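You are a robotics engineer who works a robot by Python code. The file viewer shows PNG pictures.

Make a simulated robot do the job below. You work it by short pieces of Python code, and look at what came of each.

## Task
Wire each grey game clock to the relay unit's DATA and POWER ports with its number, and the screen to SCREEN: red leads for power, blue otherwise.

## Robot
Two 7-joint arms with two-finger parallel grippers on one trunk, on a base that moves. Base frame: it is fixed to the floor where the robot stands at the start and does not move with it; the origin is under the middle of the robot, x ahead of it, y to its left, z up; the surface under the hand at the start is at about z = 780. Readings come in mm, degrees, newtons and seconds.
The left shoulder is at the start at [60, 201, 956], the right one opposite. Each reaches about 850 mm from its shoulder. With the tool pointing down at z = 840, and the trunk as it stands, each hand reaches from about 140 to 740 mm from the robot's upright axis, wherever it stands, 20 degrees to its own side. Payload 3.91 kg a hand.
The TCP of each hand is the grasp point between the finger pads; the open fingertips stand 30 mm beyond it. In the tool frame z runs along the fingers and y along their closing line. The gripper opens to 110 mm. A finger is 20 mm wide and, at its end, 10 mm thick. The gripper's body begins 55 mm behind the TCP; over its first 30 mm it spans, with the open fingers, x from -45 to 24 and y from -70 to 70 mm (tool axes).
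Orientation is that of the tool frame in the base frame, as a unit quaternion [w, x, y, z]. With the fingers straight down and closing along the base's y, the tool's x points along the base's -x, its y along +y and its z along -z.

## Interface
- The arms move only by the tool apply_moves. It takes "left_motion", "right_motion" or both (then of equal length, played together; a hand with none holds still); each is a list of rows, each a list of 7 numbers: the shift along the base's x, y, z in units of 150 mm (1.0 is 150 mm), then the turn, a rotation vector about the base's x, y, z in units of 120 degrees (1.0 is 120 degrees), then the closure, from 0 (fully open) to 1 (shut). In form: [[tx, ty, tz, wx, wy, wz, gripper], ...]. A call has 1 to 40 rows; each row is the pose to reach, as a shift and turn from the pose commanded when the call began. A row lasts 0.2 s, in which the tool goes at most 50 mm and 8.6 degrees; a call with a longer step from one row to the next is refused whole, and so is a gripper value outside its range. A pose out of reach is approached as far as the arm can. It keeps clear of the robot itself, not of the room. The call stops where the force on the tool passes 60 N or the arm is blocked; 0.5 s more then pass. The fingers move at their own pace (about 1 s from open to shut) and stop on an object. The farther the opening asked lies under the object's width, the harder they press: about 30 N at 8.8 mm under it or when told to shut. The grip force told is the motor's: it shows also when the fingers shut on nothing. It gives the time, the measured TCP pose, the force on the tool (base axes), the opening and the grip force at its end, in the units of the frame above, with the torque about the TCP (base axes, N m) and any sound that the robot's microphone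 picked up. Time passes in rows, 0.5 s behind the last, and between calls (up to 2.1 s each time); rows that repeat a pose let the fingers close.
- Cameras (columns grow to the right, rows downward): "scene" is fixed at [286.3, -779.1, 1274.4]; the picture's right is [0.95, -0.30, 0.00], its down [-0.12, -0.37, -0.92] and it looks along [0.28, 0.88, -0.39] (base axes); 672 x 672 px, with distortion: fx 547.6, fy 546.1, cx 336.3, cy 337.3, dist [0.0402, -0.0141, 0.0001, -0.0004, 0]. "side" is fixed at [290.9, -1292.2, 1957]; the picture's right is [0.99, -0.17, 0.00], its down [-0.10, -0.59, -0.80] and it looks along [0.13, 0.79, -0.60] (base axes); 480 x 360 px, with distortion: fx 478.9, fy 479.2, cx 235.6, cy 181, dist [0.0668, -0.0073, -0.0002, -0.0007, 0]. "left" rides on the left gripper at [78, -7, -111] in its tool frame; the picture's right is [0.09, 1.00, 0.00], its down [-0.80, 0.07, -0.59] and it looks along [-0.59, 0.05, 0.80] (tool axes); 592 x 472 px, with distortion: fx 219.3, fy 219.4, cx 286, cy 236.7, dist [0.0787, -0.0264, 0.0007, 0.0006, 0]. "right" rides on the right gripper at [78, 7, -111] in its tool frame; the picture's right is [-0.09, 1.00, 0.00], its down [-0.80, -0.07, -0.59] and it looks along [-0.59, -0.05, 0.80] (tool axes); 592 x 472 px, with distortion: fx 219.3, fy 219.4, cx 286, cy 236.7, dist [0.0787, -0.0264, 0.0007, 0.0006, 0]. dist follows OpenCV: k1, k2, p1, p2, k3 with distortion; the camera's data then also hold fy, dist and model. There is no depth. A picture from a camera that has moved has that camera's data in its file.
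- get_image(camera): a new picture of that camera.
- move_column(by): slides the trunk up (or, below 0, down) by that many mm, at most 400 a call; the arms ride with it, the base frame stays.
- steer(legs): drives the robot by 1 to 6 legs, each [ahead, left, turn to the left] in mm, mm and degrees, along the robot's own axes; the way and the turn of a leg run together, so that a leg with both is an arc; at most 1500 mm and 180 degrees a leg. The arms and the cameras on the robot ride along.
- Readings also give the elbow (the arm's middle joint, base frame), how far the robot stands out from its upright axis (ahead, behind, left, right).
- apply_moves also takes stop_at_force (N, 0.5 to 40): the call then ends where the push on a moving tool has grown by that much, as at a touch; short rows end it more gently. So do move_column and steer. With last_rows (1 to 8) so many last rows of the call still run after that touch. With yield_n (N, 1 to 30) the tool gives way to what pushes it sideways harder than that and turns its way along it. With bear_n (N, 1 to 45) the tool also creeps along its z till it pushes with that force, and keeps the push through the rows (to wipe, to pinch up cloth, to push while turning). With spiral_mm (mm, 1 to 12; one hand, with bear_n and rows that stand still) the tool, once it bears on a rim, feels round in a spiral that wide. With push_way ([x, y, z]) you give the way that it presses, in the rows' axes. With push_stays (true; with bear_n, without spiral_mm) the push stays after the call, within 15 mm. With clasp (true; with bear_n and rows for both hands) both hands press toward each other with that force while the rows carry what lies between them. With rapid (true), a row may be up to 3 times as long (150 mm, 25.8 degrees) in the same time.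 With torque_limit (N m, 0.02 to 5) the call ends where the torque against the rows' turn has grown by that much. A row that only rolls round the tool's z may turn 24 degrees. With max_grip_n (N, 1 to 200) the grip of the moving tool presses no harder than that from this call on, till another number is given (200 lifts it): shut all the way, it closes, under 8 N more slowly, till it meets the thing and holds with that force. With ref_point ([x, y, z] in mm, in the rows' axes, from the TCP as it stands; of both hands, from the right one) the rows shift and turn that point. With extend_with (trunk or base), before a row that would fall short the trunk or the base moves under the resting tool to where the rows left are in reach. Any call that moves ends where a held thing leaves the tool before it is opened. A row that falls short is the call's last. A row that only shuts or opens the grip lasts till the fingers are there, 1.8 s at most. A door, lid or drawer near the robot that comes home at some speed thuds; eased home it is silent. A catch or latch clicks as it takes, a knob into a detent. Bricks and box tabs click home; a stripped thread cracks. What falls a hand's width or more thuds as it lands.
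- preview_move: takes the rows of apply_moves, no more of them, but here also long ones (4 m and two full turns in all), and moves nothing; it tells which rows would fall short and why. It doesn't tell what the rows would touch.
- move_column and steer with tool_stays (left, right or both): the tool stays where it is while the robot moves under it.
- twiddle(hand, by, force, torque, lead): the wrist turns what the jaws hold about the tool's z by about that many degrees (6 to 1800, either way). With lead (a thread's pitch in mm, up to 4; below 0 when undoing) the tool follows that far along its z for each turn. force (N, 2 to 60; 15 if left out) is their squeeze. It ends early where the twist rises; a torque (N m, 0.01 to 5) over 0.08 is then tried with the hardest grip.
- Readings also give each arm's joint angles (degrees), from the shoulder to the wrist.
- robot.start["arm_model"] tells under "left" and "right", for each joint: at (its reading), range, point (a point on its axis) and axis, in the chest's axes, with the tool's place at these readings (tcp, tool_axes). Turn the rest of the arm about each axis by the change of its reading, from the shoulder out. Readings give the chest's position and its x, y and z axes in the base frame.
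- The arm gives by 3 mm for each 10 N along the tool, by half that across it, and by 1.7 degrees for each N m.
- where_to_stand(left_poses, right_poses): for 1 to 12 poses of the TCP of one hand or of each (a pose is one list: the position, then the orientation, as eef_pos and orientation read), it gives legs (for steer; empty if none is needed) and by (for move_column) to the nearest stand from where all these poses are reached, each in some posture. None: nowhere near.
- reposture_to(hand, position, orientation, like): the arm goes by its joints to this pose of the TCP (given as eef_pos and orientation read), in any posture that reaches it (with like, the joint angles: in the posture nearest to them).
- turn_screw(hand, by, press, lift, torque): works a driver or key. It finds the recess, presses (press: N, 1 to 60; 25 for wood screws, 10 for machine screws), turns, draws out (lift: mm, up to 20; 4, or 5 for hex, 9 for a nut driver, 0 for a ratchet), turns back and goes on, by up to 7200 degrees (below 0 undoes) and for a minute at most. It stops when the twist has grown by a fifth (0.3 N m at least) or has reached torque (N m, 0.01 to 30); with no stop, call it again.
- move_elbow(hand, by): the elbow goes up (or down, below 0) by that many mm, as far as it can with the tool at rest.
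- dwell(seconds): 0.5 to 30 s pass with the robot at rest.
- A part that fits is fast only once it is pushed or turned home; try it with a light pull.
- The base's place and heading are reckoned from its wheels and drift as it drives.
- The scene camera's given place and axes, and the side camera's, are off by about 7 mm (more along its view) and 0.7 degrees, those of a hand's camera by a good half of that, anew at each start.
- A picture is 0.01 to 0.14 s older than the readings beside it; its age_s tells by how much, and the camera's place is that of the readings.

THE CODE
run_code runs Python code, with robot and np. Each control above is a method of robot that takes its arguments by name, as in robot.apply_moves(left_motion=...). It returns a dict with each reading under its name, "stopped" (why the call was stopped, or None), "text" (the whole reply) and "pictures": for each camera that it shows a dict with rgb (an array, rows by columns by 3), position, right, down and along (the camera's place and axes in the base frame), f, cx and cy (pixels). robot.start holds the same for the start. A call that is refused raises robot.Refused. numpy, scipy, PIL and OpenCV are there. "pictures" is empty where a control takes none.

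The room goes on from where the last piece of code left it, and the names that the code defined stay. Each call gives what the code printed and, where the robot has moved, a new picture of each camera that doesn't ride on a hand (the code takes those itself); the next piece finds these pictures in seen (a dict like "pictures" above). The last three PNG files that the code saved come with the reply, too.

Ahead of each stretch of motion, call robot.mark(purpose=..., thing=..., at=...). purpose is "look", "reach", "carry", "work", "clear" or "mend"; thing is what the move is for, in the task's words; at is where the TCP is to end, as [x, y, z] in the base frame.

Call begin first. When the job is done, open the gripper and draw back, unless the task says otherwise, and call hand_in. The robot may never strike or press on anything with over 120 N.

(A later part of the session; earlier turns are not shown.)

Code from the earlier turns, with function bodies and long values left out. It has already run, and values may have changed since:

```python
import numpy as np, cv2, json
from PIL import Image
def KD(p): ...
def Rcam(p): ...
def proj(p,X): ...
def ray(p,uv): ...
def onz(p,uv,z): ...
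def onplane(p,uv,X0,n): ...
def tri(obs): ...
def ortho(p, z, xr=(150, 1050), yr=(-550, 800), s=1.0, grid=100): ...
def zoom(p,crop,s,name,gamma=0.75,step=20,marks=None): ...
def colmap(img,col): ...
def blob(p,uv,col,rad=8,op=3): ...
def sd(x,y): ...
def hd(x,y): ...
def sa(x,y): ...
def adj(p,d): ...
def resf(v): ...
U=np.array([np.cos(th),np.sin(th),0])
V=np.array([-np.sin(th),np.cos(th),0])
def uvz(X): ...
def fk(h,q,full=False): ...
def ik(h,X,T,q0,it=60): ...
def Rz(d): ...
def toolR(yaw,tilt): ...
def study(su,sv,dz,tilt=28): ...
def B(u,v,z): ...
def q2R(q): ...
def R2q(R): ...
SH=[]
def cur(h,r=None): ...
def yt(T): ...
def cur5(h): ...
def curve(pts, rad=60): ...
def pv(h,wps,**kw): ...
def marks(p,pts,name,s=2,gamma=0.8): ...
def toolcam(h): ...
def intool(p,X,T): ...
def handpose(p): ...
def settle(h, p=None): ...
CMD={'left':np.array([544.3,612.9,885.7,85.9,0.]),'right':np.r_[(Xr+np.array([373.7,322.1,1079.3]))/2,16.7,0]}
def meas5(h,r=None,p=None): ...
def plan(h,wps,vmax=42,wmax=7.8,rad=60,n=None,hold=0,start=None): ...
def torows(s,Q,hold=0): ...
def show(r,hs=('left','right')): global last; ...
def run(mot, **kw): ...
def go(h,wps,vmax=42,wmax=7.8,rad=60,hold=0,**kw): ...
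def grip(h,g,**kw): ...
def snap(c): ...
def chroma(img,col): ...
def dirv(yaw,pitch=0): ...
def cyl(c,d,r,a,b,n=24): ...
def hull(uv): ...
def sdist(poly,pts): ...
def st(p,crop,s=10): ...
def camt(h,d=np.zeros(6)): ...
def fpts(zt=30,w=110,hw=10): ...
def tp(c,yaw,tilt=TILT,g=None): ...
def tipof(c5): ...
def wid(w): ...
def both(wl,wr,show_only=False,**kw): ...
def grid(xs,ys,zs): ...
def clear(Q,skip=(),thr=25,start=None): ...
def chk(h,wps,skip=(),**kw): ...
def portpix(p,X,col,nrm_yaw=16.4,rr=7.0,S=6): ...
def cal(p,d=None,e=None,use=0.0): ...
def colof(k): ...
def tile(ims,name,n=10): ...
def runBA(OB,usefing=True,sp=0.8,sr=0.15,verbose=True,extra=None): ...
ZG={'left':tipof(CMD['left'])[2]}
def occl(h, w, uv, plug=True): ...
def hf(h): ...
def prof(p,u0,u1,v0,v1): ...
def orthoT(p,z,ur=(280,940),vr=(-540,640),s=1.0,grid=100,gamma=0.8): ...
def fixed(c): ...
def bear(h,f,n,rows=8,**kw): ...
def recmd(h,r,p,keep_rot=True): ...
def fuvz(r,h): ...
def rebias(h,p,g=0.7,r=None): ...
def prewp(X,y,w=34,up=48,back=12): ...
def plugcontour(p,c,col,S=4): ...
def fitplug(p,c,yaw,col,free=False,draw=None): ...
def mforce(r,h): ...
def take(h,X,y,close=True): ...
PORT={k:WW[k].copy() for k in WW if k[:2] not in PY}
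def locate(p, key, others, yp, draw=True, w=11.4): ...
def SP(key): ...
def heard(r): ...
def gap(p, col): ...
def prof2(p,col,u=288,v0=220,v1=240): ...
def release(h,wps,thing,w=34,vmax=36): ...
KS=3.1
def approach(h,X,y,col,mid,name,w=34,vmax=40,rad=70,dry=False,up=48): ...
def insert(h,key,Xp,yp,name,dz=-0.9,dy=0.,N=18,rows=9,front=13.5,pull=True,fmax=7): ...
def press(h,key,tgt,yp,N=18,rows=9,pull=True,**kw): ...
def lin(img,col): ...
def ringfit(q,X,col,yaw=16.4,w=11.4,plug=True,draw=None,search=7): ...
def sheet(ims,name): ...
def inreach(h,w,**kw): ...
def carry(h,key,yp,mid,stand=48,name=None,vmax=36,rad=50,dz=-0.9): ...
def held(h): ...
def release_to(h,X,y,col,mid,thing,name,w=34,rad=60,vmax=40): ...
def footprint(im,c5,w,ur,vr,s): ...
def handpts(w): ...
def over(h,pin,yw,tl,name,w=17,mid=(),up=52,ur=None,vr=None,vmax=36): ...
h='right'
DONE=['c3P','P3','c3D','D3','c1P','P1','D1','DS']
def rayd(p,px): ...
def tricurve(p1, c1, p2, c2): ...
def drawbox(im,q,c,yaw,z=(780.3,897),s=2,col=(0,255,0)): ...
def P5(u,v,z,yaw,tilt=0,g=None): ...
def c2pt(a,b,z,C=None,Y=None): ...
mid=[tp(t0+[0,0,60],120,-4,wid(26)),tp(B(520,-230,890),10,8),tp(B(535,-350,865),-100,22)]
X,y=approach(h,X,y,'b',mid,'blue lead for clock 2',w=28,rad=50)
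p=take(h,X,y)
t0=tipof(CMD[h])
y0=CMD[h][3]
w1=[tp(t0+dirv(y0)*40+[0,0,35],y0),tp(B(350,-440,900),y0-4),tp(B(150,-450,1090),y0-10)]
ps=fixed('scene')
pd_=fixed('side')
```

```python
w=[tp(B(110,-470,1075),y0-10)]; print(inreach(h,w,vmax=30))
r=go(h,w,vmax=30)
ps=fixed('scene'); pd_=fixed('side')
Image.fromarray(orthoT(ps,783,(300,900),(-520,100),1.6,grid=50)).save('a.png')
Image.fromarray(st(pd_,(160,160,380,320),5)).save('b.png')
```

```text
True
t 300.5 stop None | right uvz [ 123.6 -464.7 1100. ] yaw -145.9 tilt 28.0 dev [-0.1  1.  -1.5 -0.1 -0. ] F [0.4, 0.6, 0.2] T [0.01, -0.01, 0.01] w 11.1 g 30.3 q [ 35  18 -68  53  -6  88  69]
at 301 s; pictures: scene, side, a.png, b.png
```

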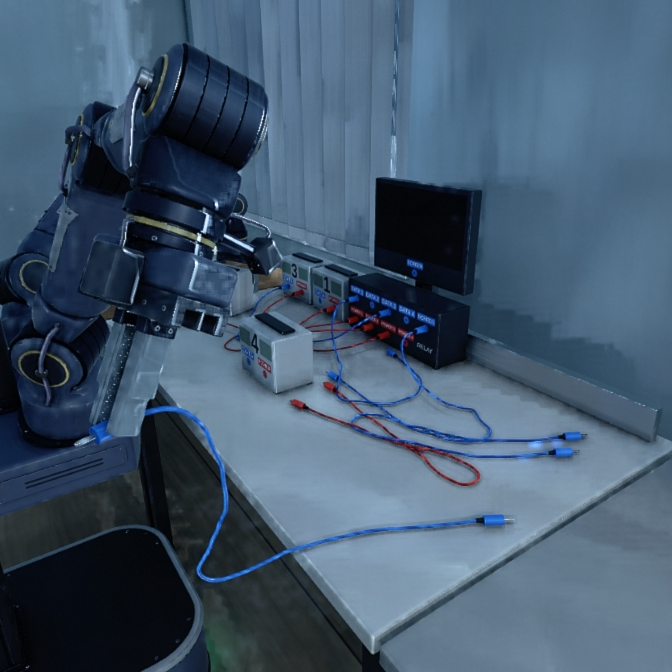

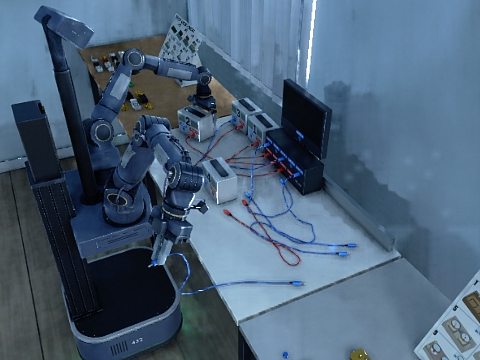

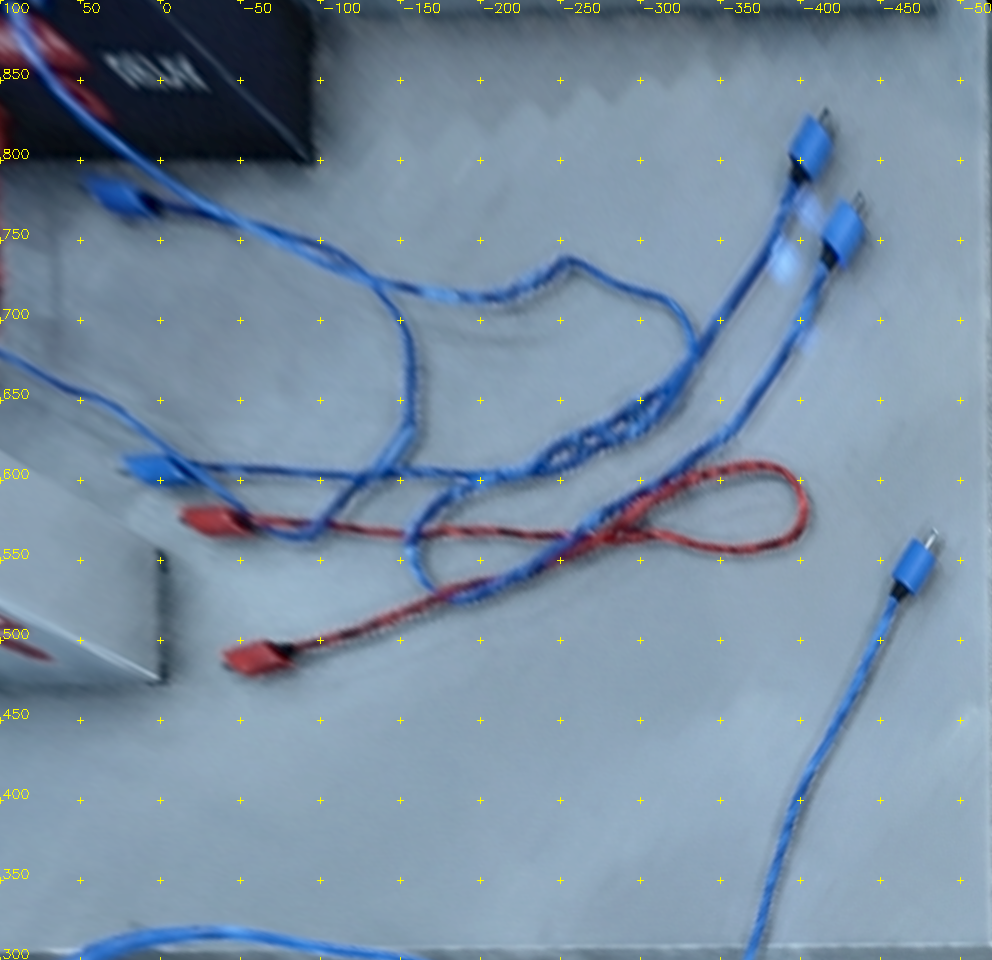

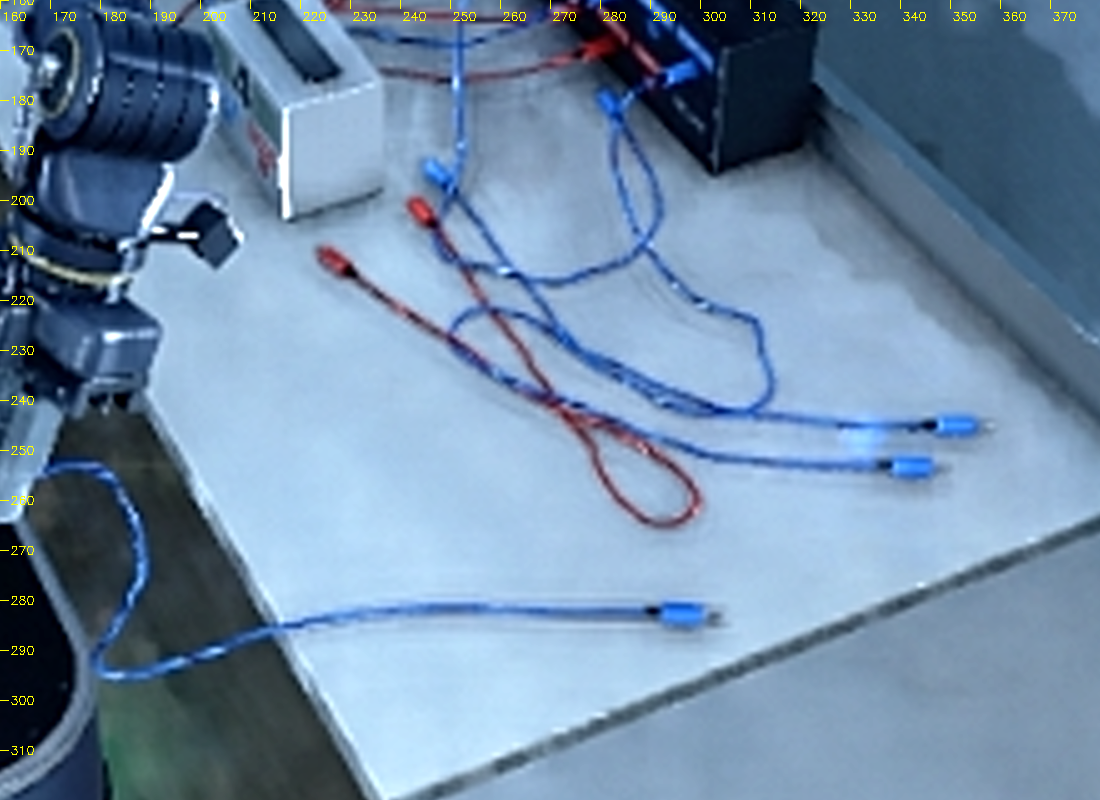

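```python
mid=[tp(B(380,-390,1110),-100),tp(B(610,-190,1060),-35),tp(B(715,70,960),10),tp(B(744,121,900),16.7)]
p=carry(h,'D2',16.7,mid,name='blue lead for clock 2',rad=70,vmax=40)
Xp,yp=locate(p,'D2',['D4'],16.7)
Image.fromarray(cv2.resize(p['rgb'],None,fx=2,fy=2,interpolation=cv2.INTER_CUBIC)).save('b.png')
ps=fixed('scene'); Image.fromarray(orthoT(ps,783,(380,900),(-520,100),1.7,grid=50)).save('c.png')
```

```text
right 27 rows clear: {}
t 308.4 stop None | right uvz [730.6 121.9 888.6] yaw 16.7 tilt 28.0 dev [-1.4 -0.6 -0.8  0.  -0. ] F [0.1, -0.1, -0.4] T [0.0, 0.0, -0.01] w 11.1 g 29.8 q [-24  46 -18  75 -18  37  21]
 pic 107 right dev [-2.6  0.8 -0.1 -0.2 -0.1]
   D2 [291.22 236.89] 1.025 49 0.11
   D4 [155.91 246.36] 1.032 72 0.08
  port [798.68 122.27 864.28] yaw 16.5 +- [1.39 0.41 0.48 0.57] res [-0.  -0.   0.  -0.   0.2 -0.1] rel to tip [52.46 -0.15  1.34]
at 308 s; pictures: scene, side, a.png, b.png, c.png
```

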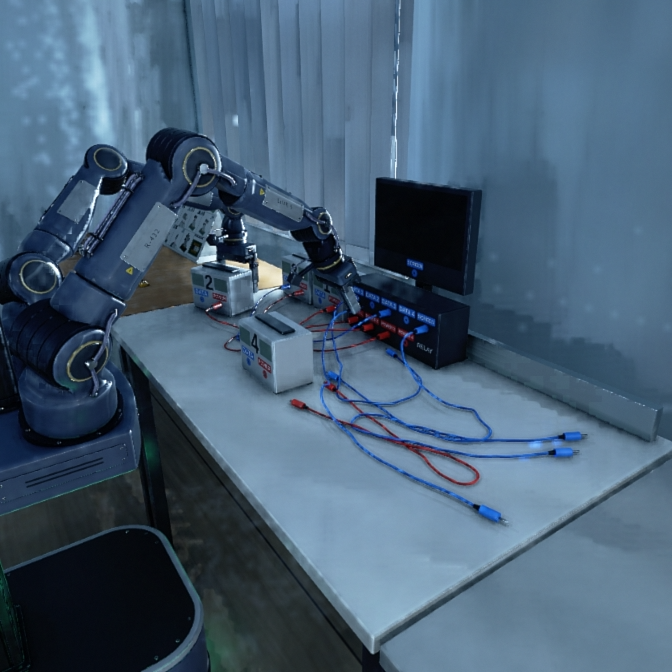

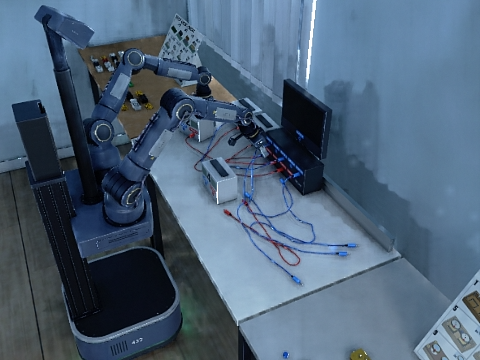

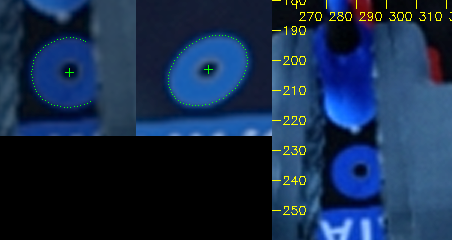

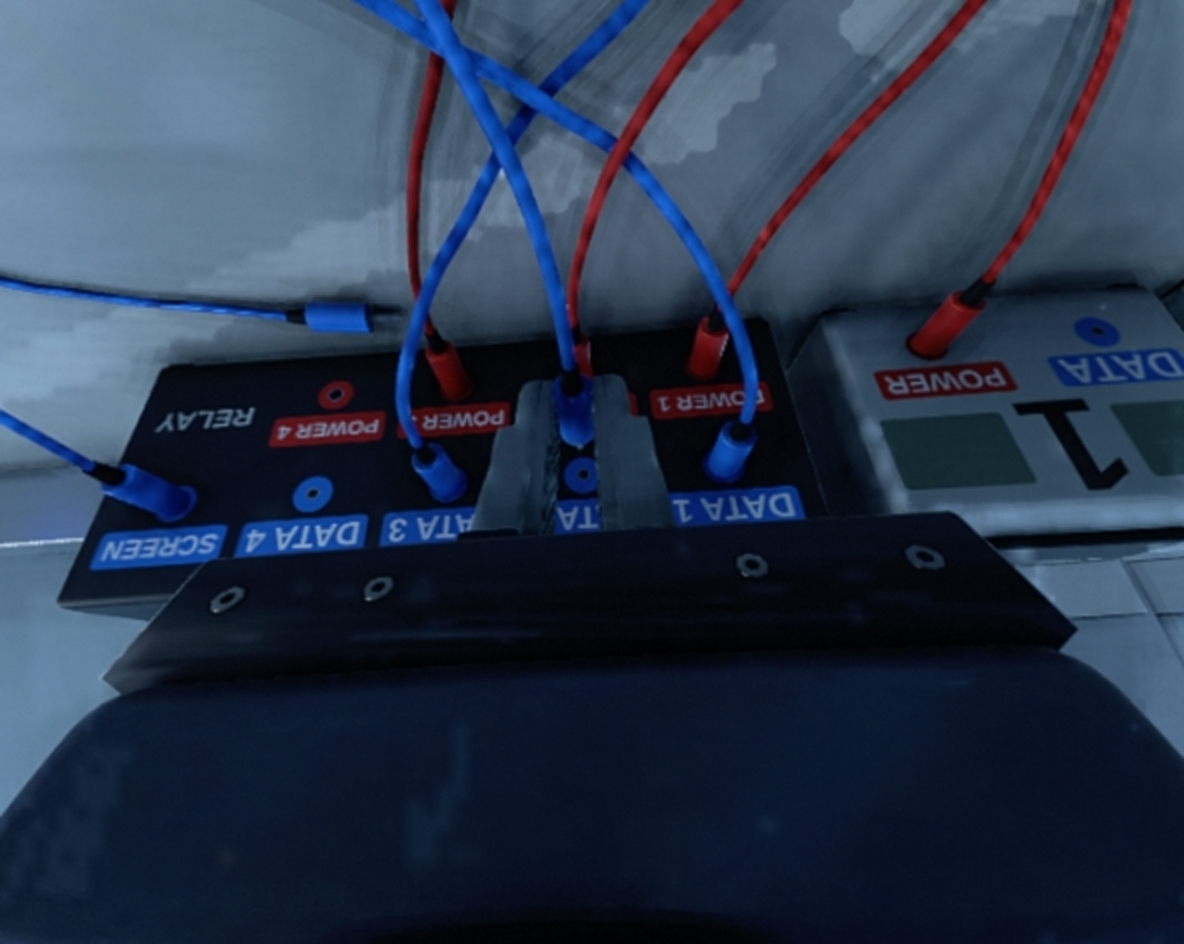

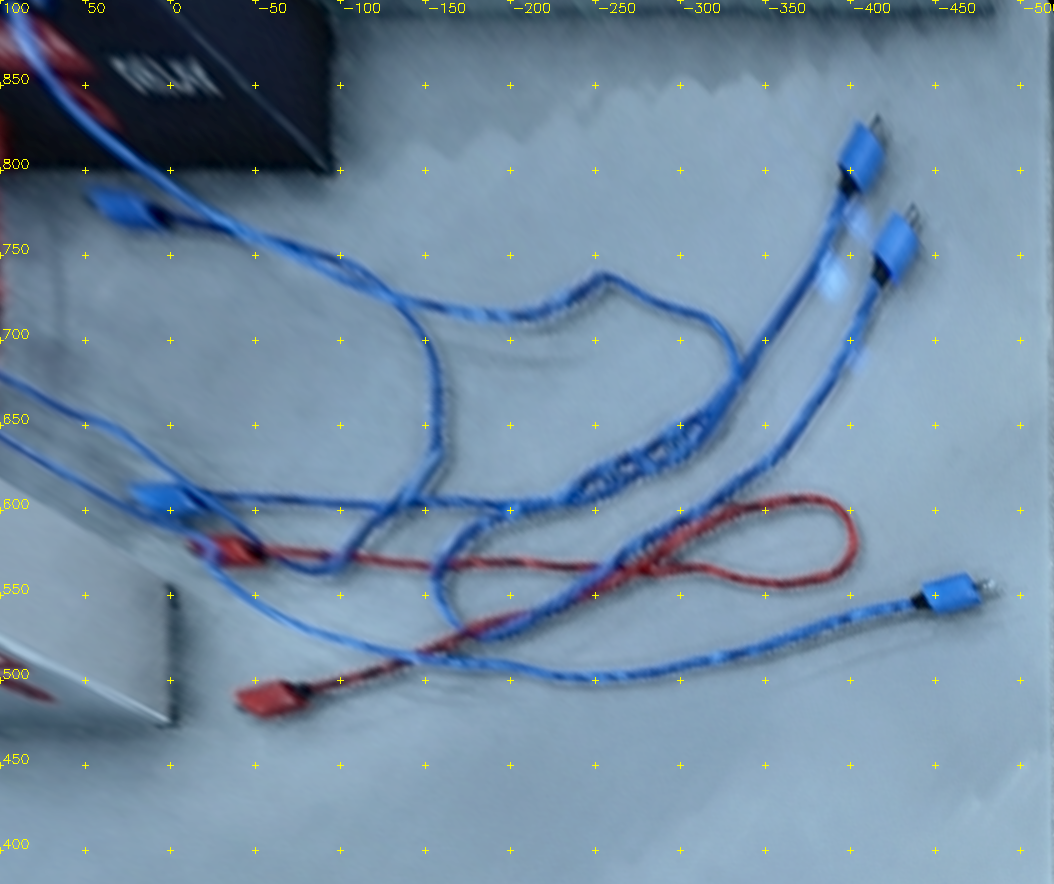

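```python
ok=insert(h,'D2',Xp-U*1.0-[0,0,0.3],16.6,'blue lead into relay DATA 2',dz=-0.7,dy=0.4,front=14); print(ok)
ps=fixed('scene'); Image.fromarray(orthoT(ps,784,(440,700),(-520,40),2.2,grid=20)).save('c.png')
```

```text
t 310.5 stop None | right uvz [764.2 122.9 888.8] yaw 16.6 tilt 27.6 dev [-0.   0.4 -1.  -0.  -0.4] F [-4.9, -1.4, -0.9] T [-0.03, 0.13, 0.0] w 11.1 g 30.0 q [-20  51 -16  65 -17  42  18]
  lead-in force [-5.1  0.2 -0.5]
t 312.8 stop None | right uvz [771.5 122.2 891.1] yaw 16.6 tilt 27.0 dev [ 7.2  1.7  1.3 -0.  -1. ] F [-15.2, -3.2, 2.6] T [-0.09, 0.3, -0.02] w 11.1 g 30.7 q [-20  53 -16  61 -16  44  17]
  # heard: snap
 pic 108 right dev [ 6.6  3.4  1.6 -0.1 -1.1]
  heard ['heard: snap'] F [-15.5   1.3   2.6] tip to first port place -12.7
t 314.6 stop None | right uvz [768.8 123.  889.3] yaw 16.6 tilt 28.0 dev [ 0.4  0.6 -0.5  0.  -0. ] F [2.4, 2.4, -2.8] T [0.05, 0.04, 0.03] w 11.1 g 30.3 q [-20  52 -16  64 -16  42  18]
  pull [ 2.1  1.4 -2.6] []
 pic 109 right dev [ 1.6  0.6 -1.6 -0.  -0.1]
True
at 315 s; pictures: scene, side, b.png, c.png
```

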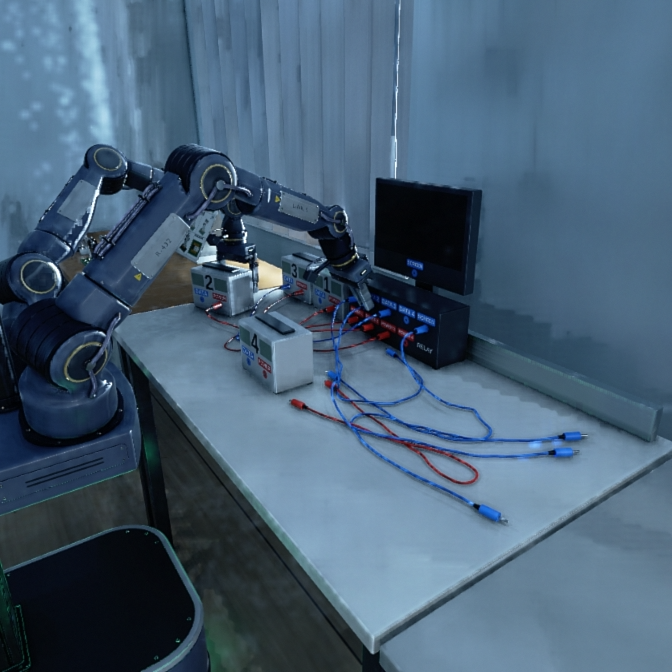

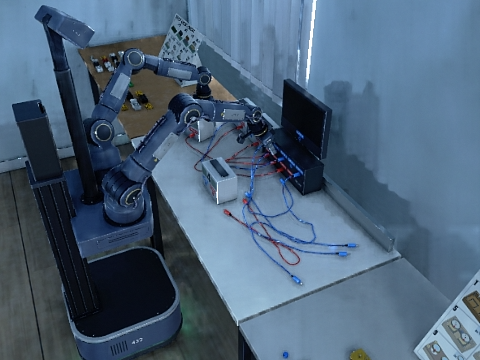

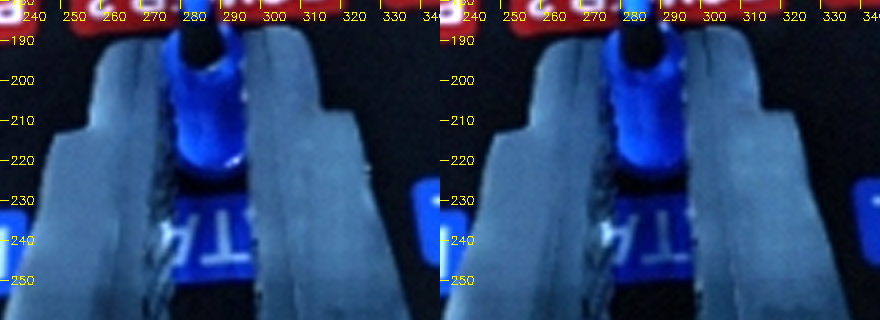

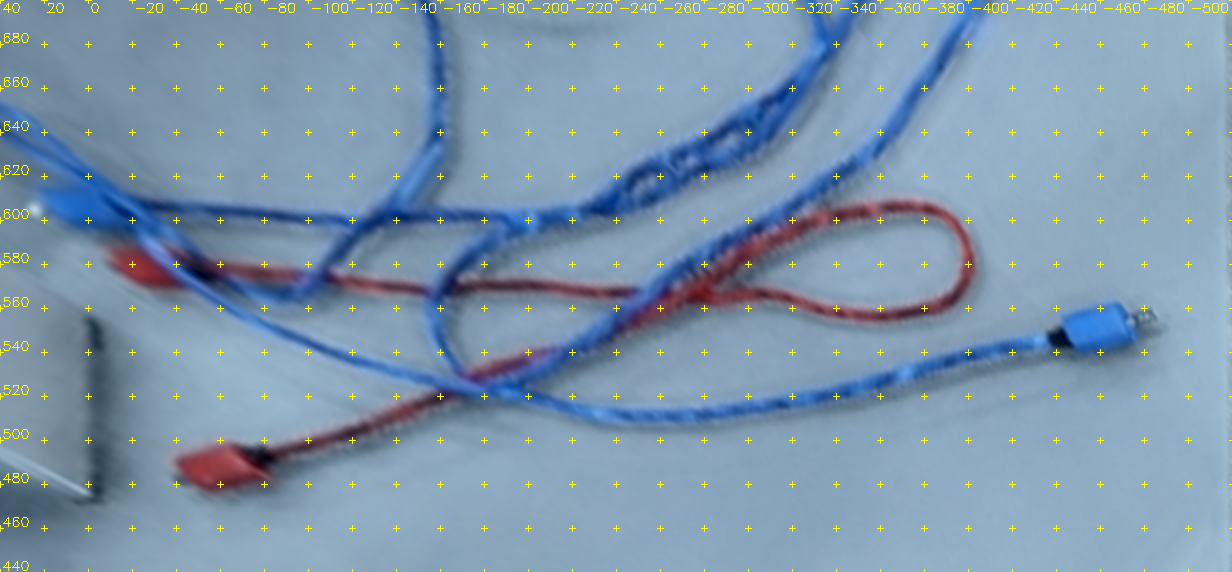

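```python
DONE.append('D2')
X=B(548,-463,786.6); y=-62
mid=[tp(B(690,-20,950),0),tp(B(590,-300,900),-45)]
X,y=release_to(h,X,y,'b',mid,'blue lead in relay DATA 2','blue lead for clock 2')
p=SH[-1]; Image.fromarray(cv2.resize(p['rgb'],None,fx=2,fy=2,interpolation=cv2.INTER_CUBIC)).save('b.png')
```

```text
t 316.5 stop None | right uvz [768.2 123.8 888.8] yaw 16.6 tilt 28.1 dev [-0.4  1.2 -1.  -0.   0.1] F [-0.5, 0.1, -0.2] T [0.0, 0.0, -0.01] w 34.3 g 0.1 q [-20  52 -16  64 -17  42  18]
 pic 110 right dev [-0.2  2.3 -0.4 -0.  -0.2]
right 19 rows clear: {('finger', 'rel'): (6.4, 0)}
  every row is in reach
t 322.2 stop None | right uvz [ 541.7 -439.1  862.1] yaw -62.2 tilt 27.9 dev [-0.6 -1.9  1.  -0.2 -0.1] F [-0.2, -0.4, 0.0] T [-0.03, 0.0, 0.02] w 34.3 g 0.0 q [ 21  41 -39  65  -6  42  38]
 pic 111 right dev [-0.7 -0.6  0.9 -0.1 -0.2]
  plug [ 547.62 -459.57  786.6 ] [-60.67   0.58   0.39] shift [-3.4  0.3  0. ]
at 322 s; pictures: scene, side, a.png, b.png
```

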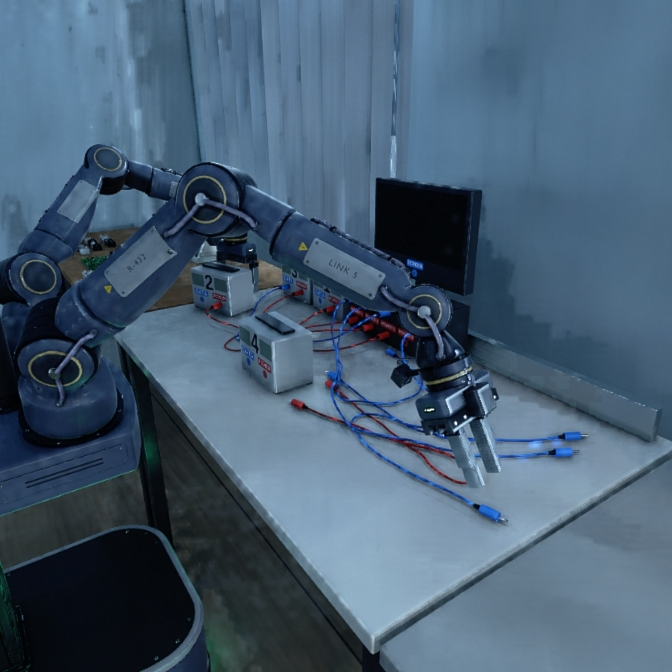

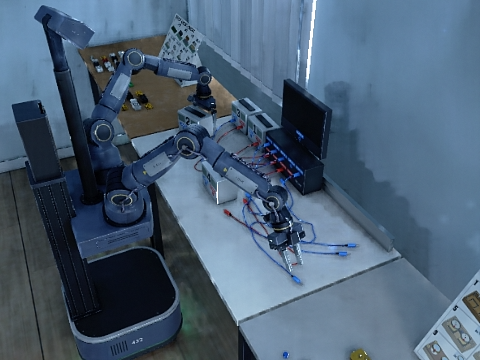

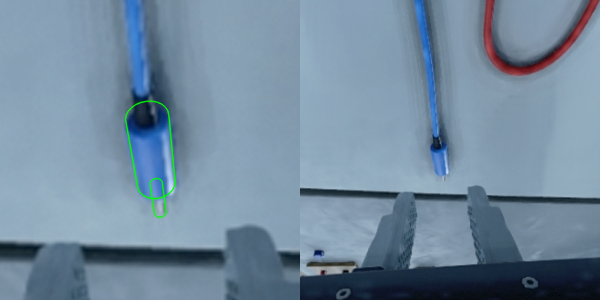

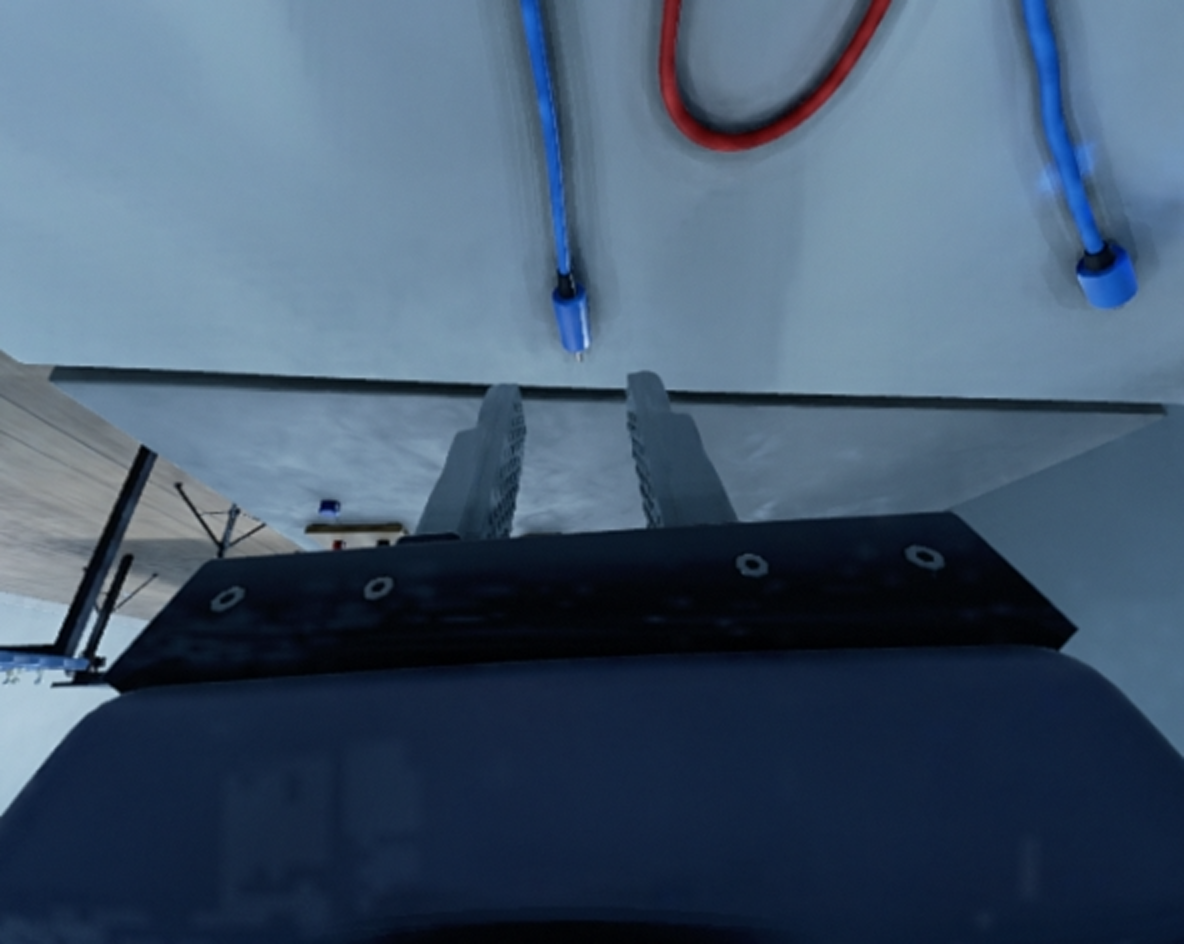

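```python
p=take(h,X,y); print(held(h)); sheet([st(p,(235,150,345,260),6)],'a.png')
print([k for k in last.keys()]); print(uvz(np.array(last['left_elbow'])) if 'left_elbow' in last else '')
# clock 2 after the pull check
q=cal(SH[99],use=0); D=[]; a=ringfit(q,PORT['c2D']+dirv(36.4)*0,'b',yaw=36.4,w=11.4,draw=D); print(a, uvz(onz(q,a[0],809.6)) if a else None, uvz(PORT['c2D']))
t0=tipof(CMD[h]); y0=CMD[h][3]
w1=[tp(t0+[0,0,90]+V*25,y0+3),tp(B(620,-290,1040),-40),tp(B(690,-60,1125),-8),tp(B(690,170,1110),25),tp(B(610,320,960),36.4)]
w2=[tp(B(510,450,865),36.4),tp(PORT['c2D']-dirv(36.4)*48,36.4)]
print(chk(h,w1,rad=70,vmax=40),inreach(h,w1+w2+[tp(PORT['c2D']-dirv(36.4)*10,36.4)],rad=70,vmax=42))
```

```text
t 323.8 stop None | right uvz [ 544.3 -447.1  812.1] yaw -60.8 tilt 27.8 dev [ 0.2 -1.2  1.2 -0.1 -0.2] F [-0.3, 0.2, 0.0] T [-0.01, -0.04, 0.02] w 34.3 g 0.0 q [ 24  46 -37  64  -5  37  36]
  Fz -0.14
t 324.5 stop None | right uvz [ 544.4 -447.1  811.9] yaw -60.8 tilt 27.9 dev [ 0.3 -1.2  2.2 -0.1 -0.1] F [0.3, -0.3, 1.4] T [0.02, -0.04, -0.02] w 34.3 g 0.2 q [ 24  46 -37  64  -5  37  37]
  Fz 1.94
t 325.5 stop None | right uvz [ 544.8 -445.4  811.2] yaw -60.8 tilt 27.9 dev [ 0.2  0.5  0.9 -0.1 -0.1] F [0.9, 1.6, 3.0] T [-0.03, -0.06, 0.01] w 11.2 g 30.2 q [ 24  46 -37  64  -4  37  37]
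  tip z 783.8446428571428
 pic 112 right dev [-0.1  2.6  0.9 -0.2 -0.2]
True
['stopped', 'text', 'time', 'left_eef_pos', 'left_orientation', 'left_wrist_force', 'left_wrist_torque', 'left_gripper_width', 'left_gripper_force', 'left_joint angles', 'left_elbow', 'right_eef_pos', 'right_orientation', 'right_wrist_force', 'right_wrist_torque', 'right_gripper_width', 'right_gripper_force', 'right_joint angles', 'right_elbow', "right joints allow a turn about the tool's z of", 'trunk travel left (down, up)', 'robot x, y, heading', 'stands out', 'chest position', 'chest axes', 'pictures']
[ 354.93  598.54 1157.2 ]
(array([389.78, 206.28]), np.float64(1.0292522181988168), 72, 0.08058960370693508) [543.03 552.09 809.6 ] [542.3  550.59 809.5 ]
right 27 rows clear: {('finger', 'table'): (5.6, 0)}
{('finger', 'table'): (5.6, 0)} True
at 326 s; pictures: scene, side, a.png
```

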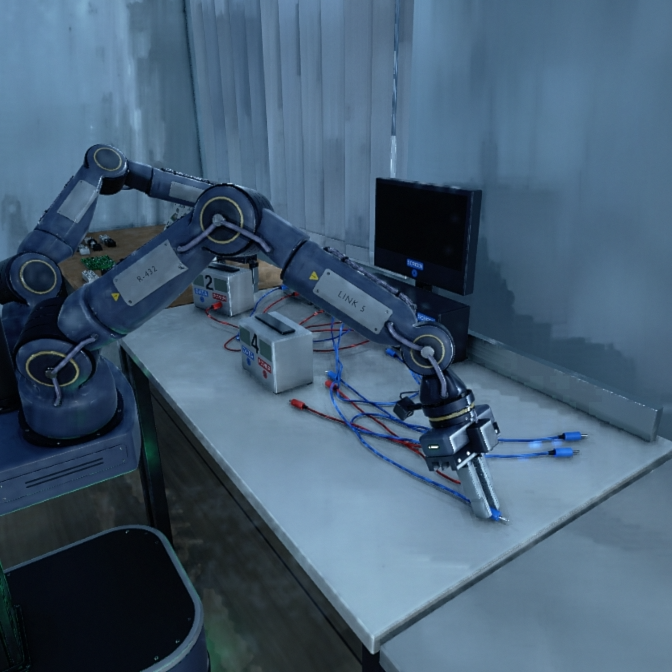

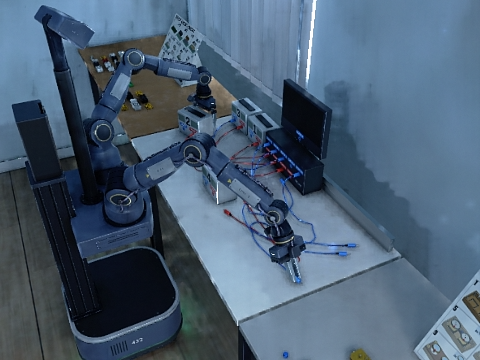

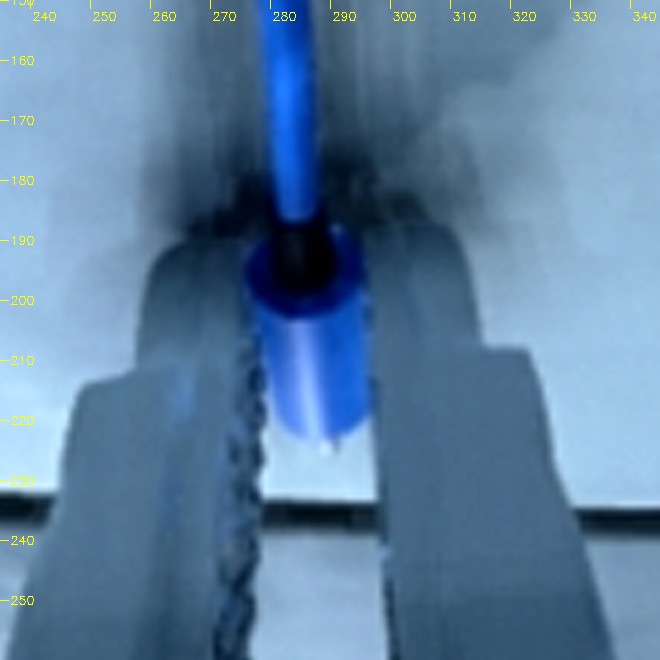

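```python
ZG[h]=785.1
PORT['c2D']=B(542.8,551.5,809.6)
robot.mark(purpose='carry',thing='blue lead for clock 2',at=tp(PORT['c2D']-dirv(36.4)*14,36.4)[:3])
r=go(h,w1,rad=70,vmax=40); p=snap(h)
Image.fromarray(cv2.resize(p['rgb'],None,fx=2,fy=2,interpolation=cv2.INTER_CUBIC)).save('a.png')
ps=fixed('scene'); Image.fromarray(st(ps,(220,250,450,450),5)).save('b.png')
```

```text
t 331.9 stop None | right uvz [596.  314.  987.1] yaw 36.4 tilt 27.5 dev [-0.4 -1.4  0.6 -0.  -0.5] F [-0.6, 0.6, -0.3] T [-0.02, -0.01, 0.02] w 11.2 g 30.0 q [-47  38 -13  83 -21  47  26]
 pic 113 right dev [ 0.2 -0.9 -0.  -0.1 -0.5]
at 332 s; pictures: scene, side, a.png, b.png
```

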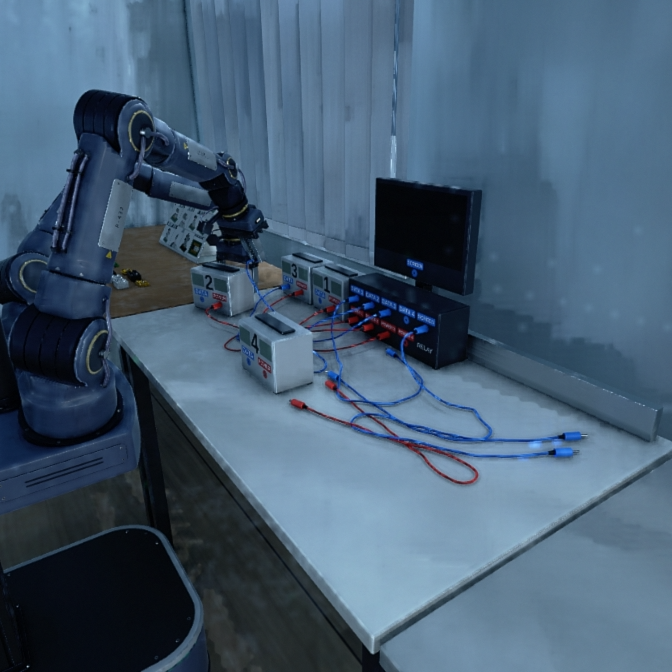

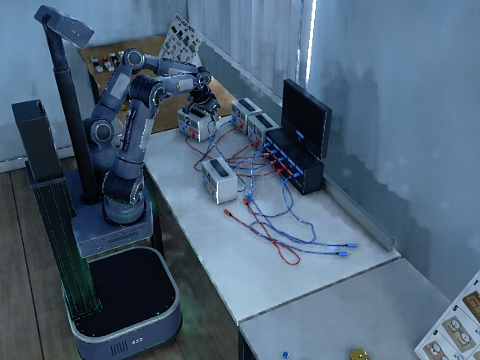

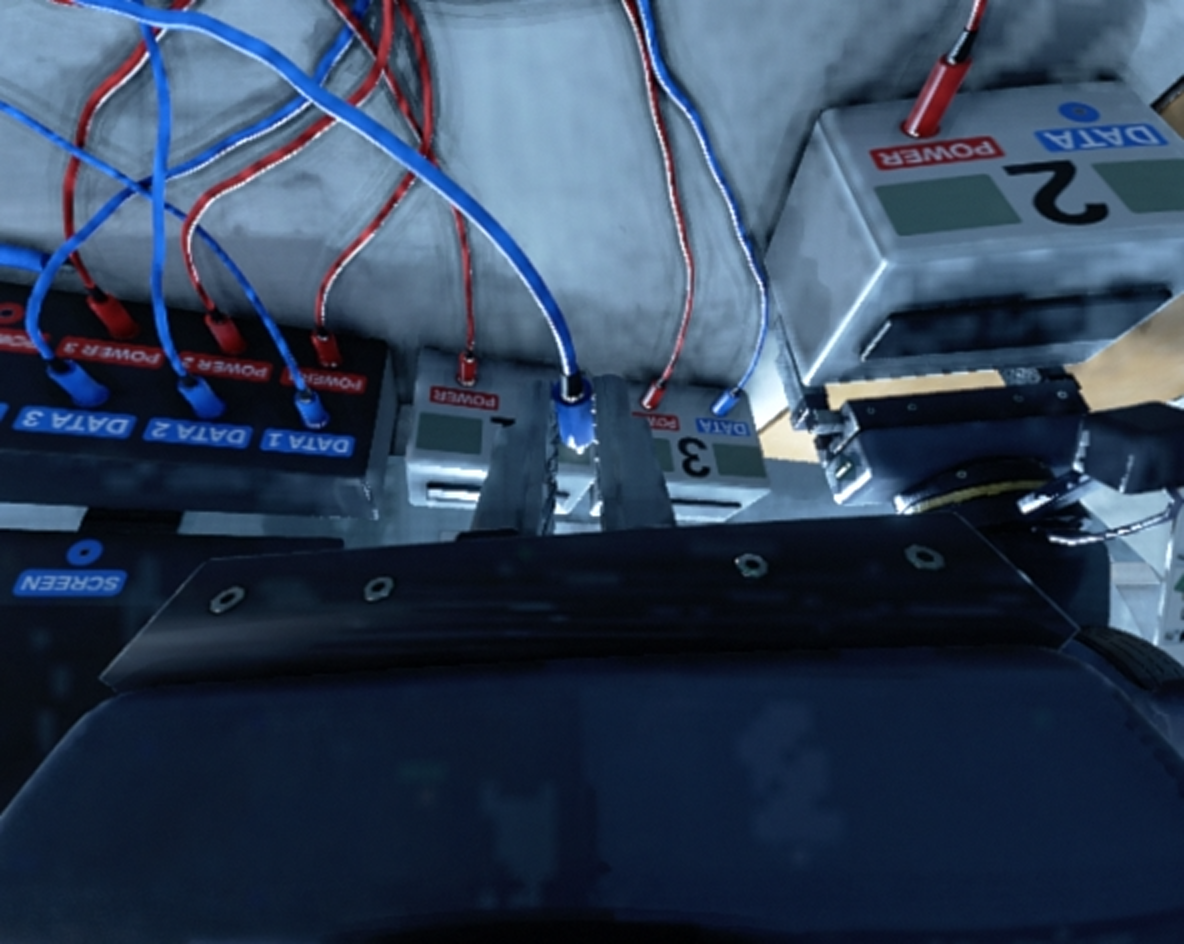

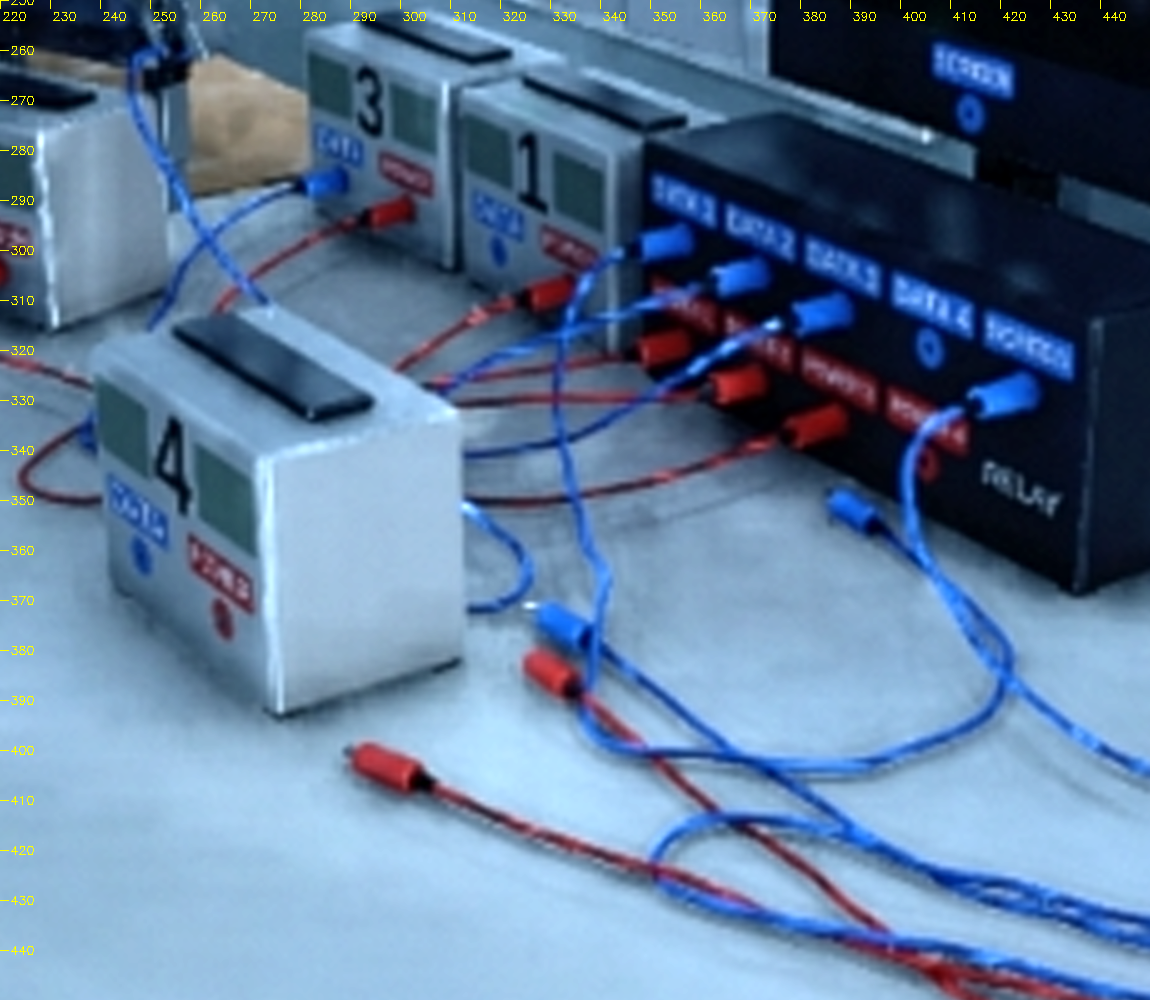

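```python
p=carry(h,'c2D',36.4,[tp(B(505,440,885),36.4),tp(B(492,525,845),36.4)],name='blue lead for clock 2',vmax=32,rad=40)
Xp,yp=locate(p,'c2D',[],36.4)
Image.fromarray(cv2.resize(p['rgb'],None,fx=2,fy=2,interpolation=cv2.INTER_CUBIC)).save('b.png')
```

```text
right 11 rows clear: {('finger', 'table'): (23.5, 10)}
t 334.6 stop None | right uvz [483.4 529.9 835.8] yaw 36.4 tilt 27.5 dev [-0.9 -0.7  0.6 -0.  -0.5] F [-0.1, -0.1, 0.0] T [0.01, -0.02, -0.03] w 11.2 g 30.2 q [-68  68 -15  72 -22  39  55]
 pic 114 right dev [-2.1 -1.6  0.1 -0.1 -0.6]
   c2D [292.3 234.8] 0.99 47 0.05
  port [543.65 552.89 809.6 ] yaw 36.4 +- [3.49 2.45 2.   3.  ] res [0. 0. 0. 0.] rel to tip [49.27  1.02  0.9 ]
at 335 s; pictures: scene, side, a.png, b.png
```

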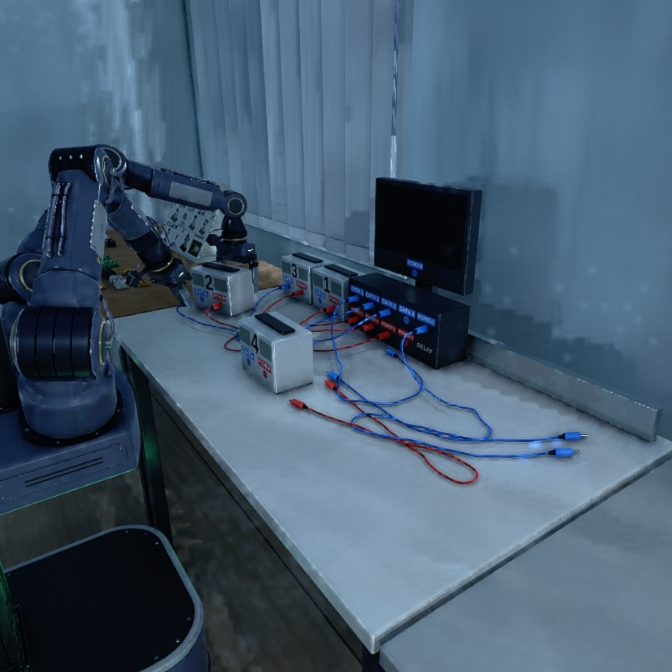

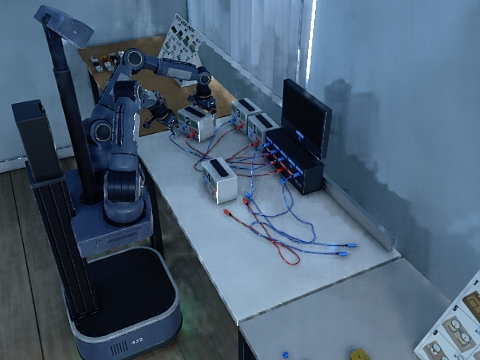

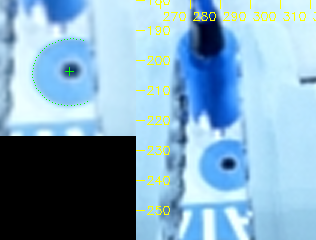

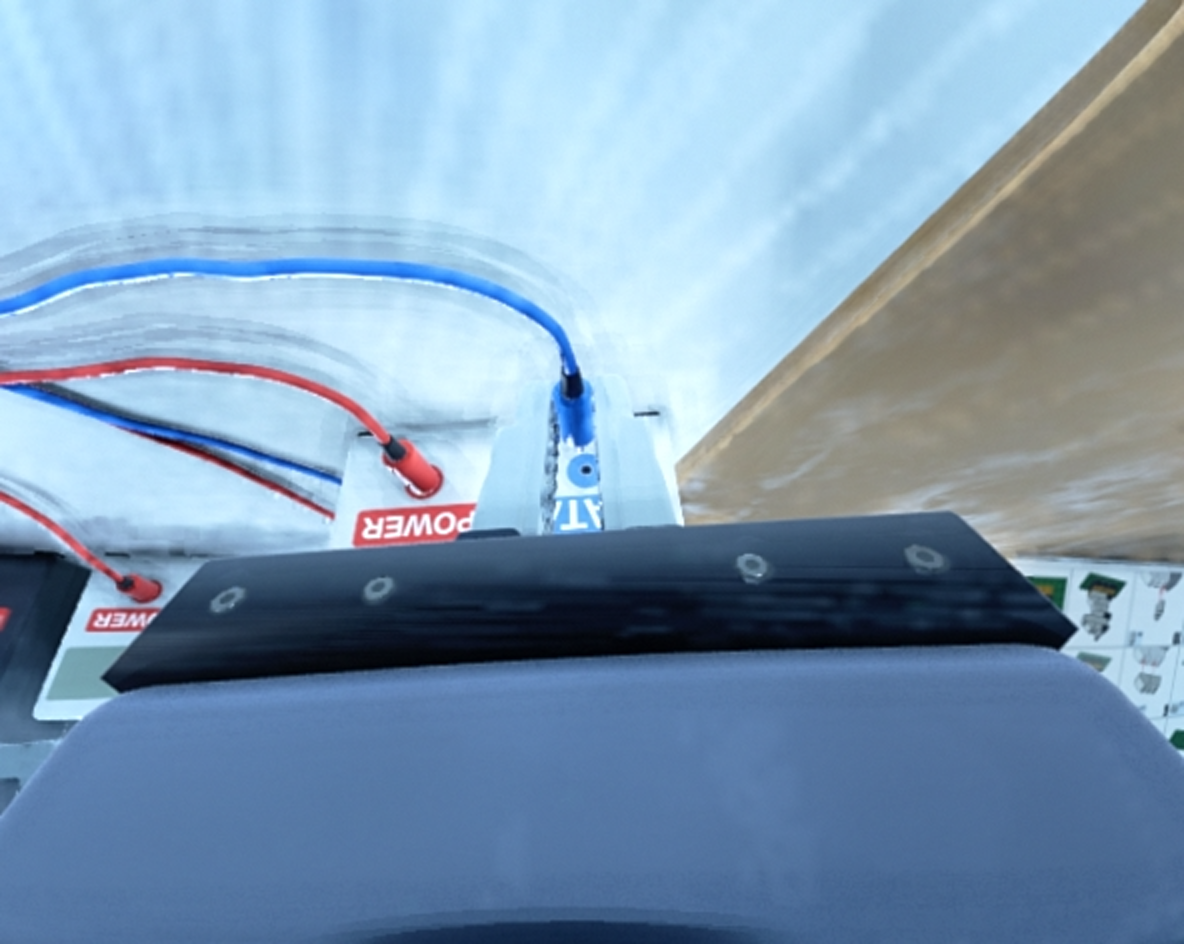

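```python
PULL=3.2
def press(h,key,tgt,yp,N=18,rows=9,pull=True,**kw):
    f=dirv(yp); r=bear(h,f,N,rows,**kw); p=snap(h); F=np.array(r[h+'_wrist_force'])@Rz(yp)
    m=(meas5(h,r)+meas5(h,p=p))/2; depth=(tipof(m)-tgt)@f; back=max(-F[0],0.7*N)/KS
    CMD[h][:3]+=f*((m[:3]-CMD[h][:3])@f+back); p['cmd']=CMD[h].copy()
    print('  heard',heard(r),'F',F.round(1),'tip to first port place',depth.round(1))
    ok=any('snap' in l or 'click' in l for l in heard(r)); ims=[st(p,(235,180,345,260),4)]
    if ok and pull:
        c=CMD[h]; r=go(h,[list(c[:3]-f*(back+PULL))+list(c[3:])],vmax=4,hold=3); print('  pull',(mforce(r,h)@Rz(yp)).round(1),heard(r))
        p2=snap(h); ims.append(st(p2,(235,180,345,260),4))
    sheet(ims,'b.png'); return ok
PULL=7
ok=insert(h,'c2D',Xp,36.4,'blue lead into clock 2 DATA',dz=-0.7,dy=0.5,front=14); print(ok, last['left_wrist_force'])
ps=fixed('scene'); Image.fromarray(orthoT(ps,783,(460,830),(-420,100),2.3,grid=20)).save('c.png')
```

```text
t 336.7 stop None | right uvz [508.7 540.2 833.9] yaw 36.5 tilt 27.6 dev [-2.6 -2.5 -1.5  0.1 -0.4] F [-3.7, -2.1, -2.6] T [-0.11, 0.18, 0.02] w 11.2 g 30.1 q [-65  71 -14  65 -21  42  52]
  lead-in force [-4.9  0.3 -2.2]
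t 338.8 stop None | right uvz [518.2 544.7 834.6] yaw 36.3 tilt 27.2 dev [ 5.2  4.4 -0.8 -0.1 -0.8] F [-11.3, -9.7, 0.1] T [-0.25, 0.18, -0.1] w 11.2 g 30.2 q [-64  72 -14  61 -21  44  51]
  # heard: snap
 pic 115 right dev [ 5.4  3.8  0.1 -0.2 -0.8]
  heard ['heard: snap'] F [-14.9  -1.1   0.1] tip to first port place -13.1
t 340.5 stop None | right uvz [514.9 541.3 833.9] yaw 36.3 tilt 27.9 dev [ 3.2  0.5 -1.5 -0.1 -0.1] F [1.5, 0.7, -3.3] T [-0.1, 0.09, 0.03] w 11.2 g 30.4 q [-65  71 -14  64 -21  42  52]
  pull [ 1.5 -0.5 -3.3] []
 pic 116 right dev [ 3.4  0.8 -0.9 -0.1 -0.2]
True [-0.2, -0.2, 0.5]
at 341 s; pictures: scene, side, b.png, c.png
```

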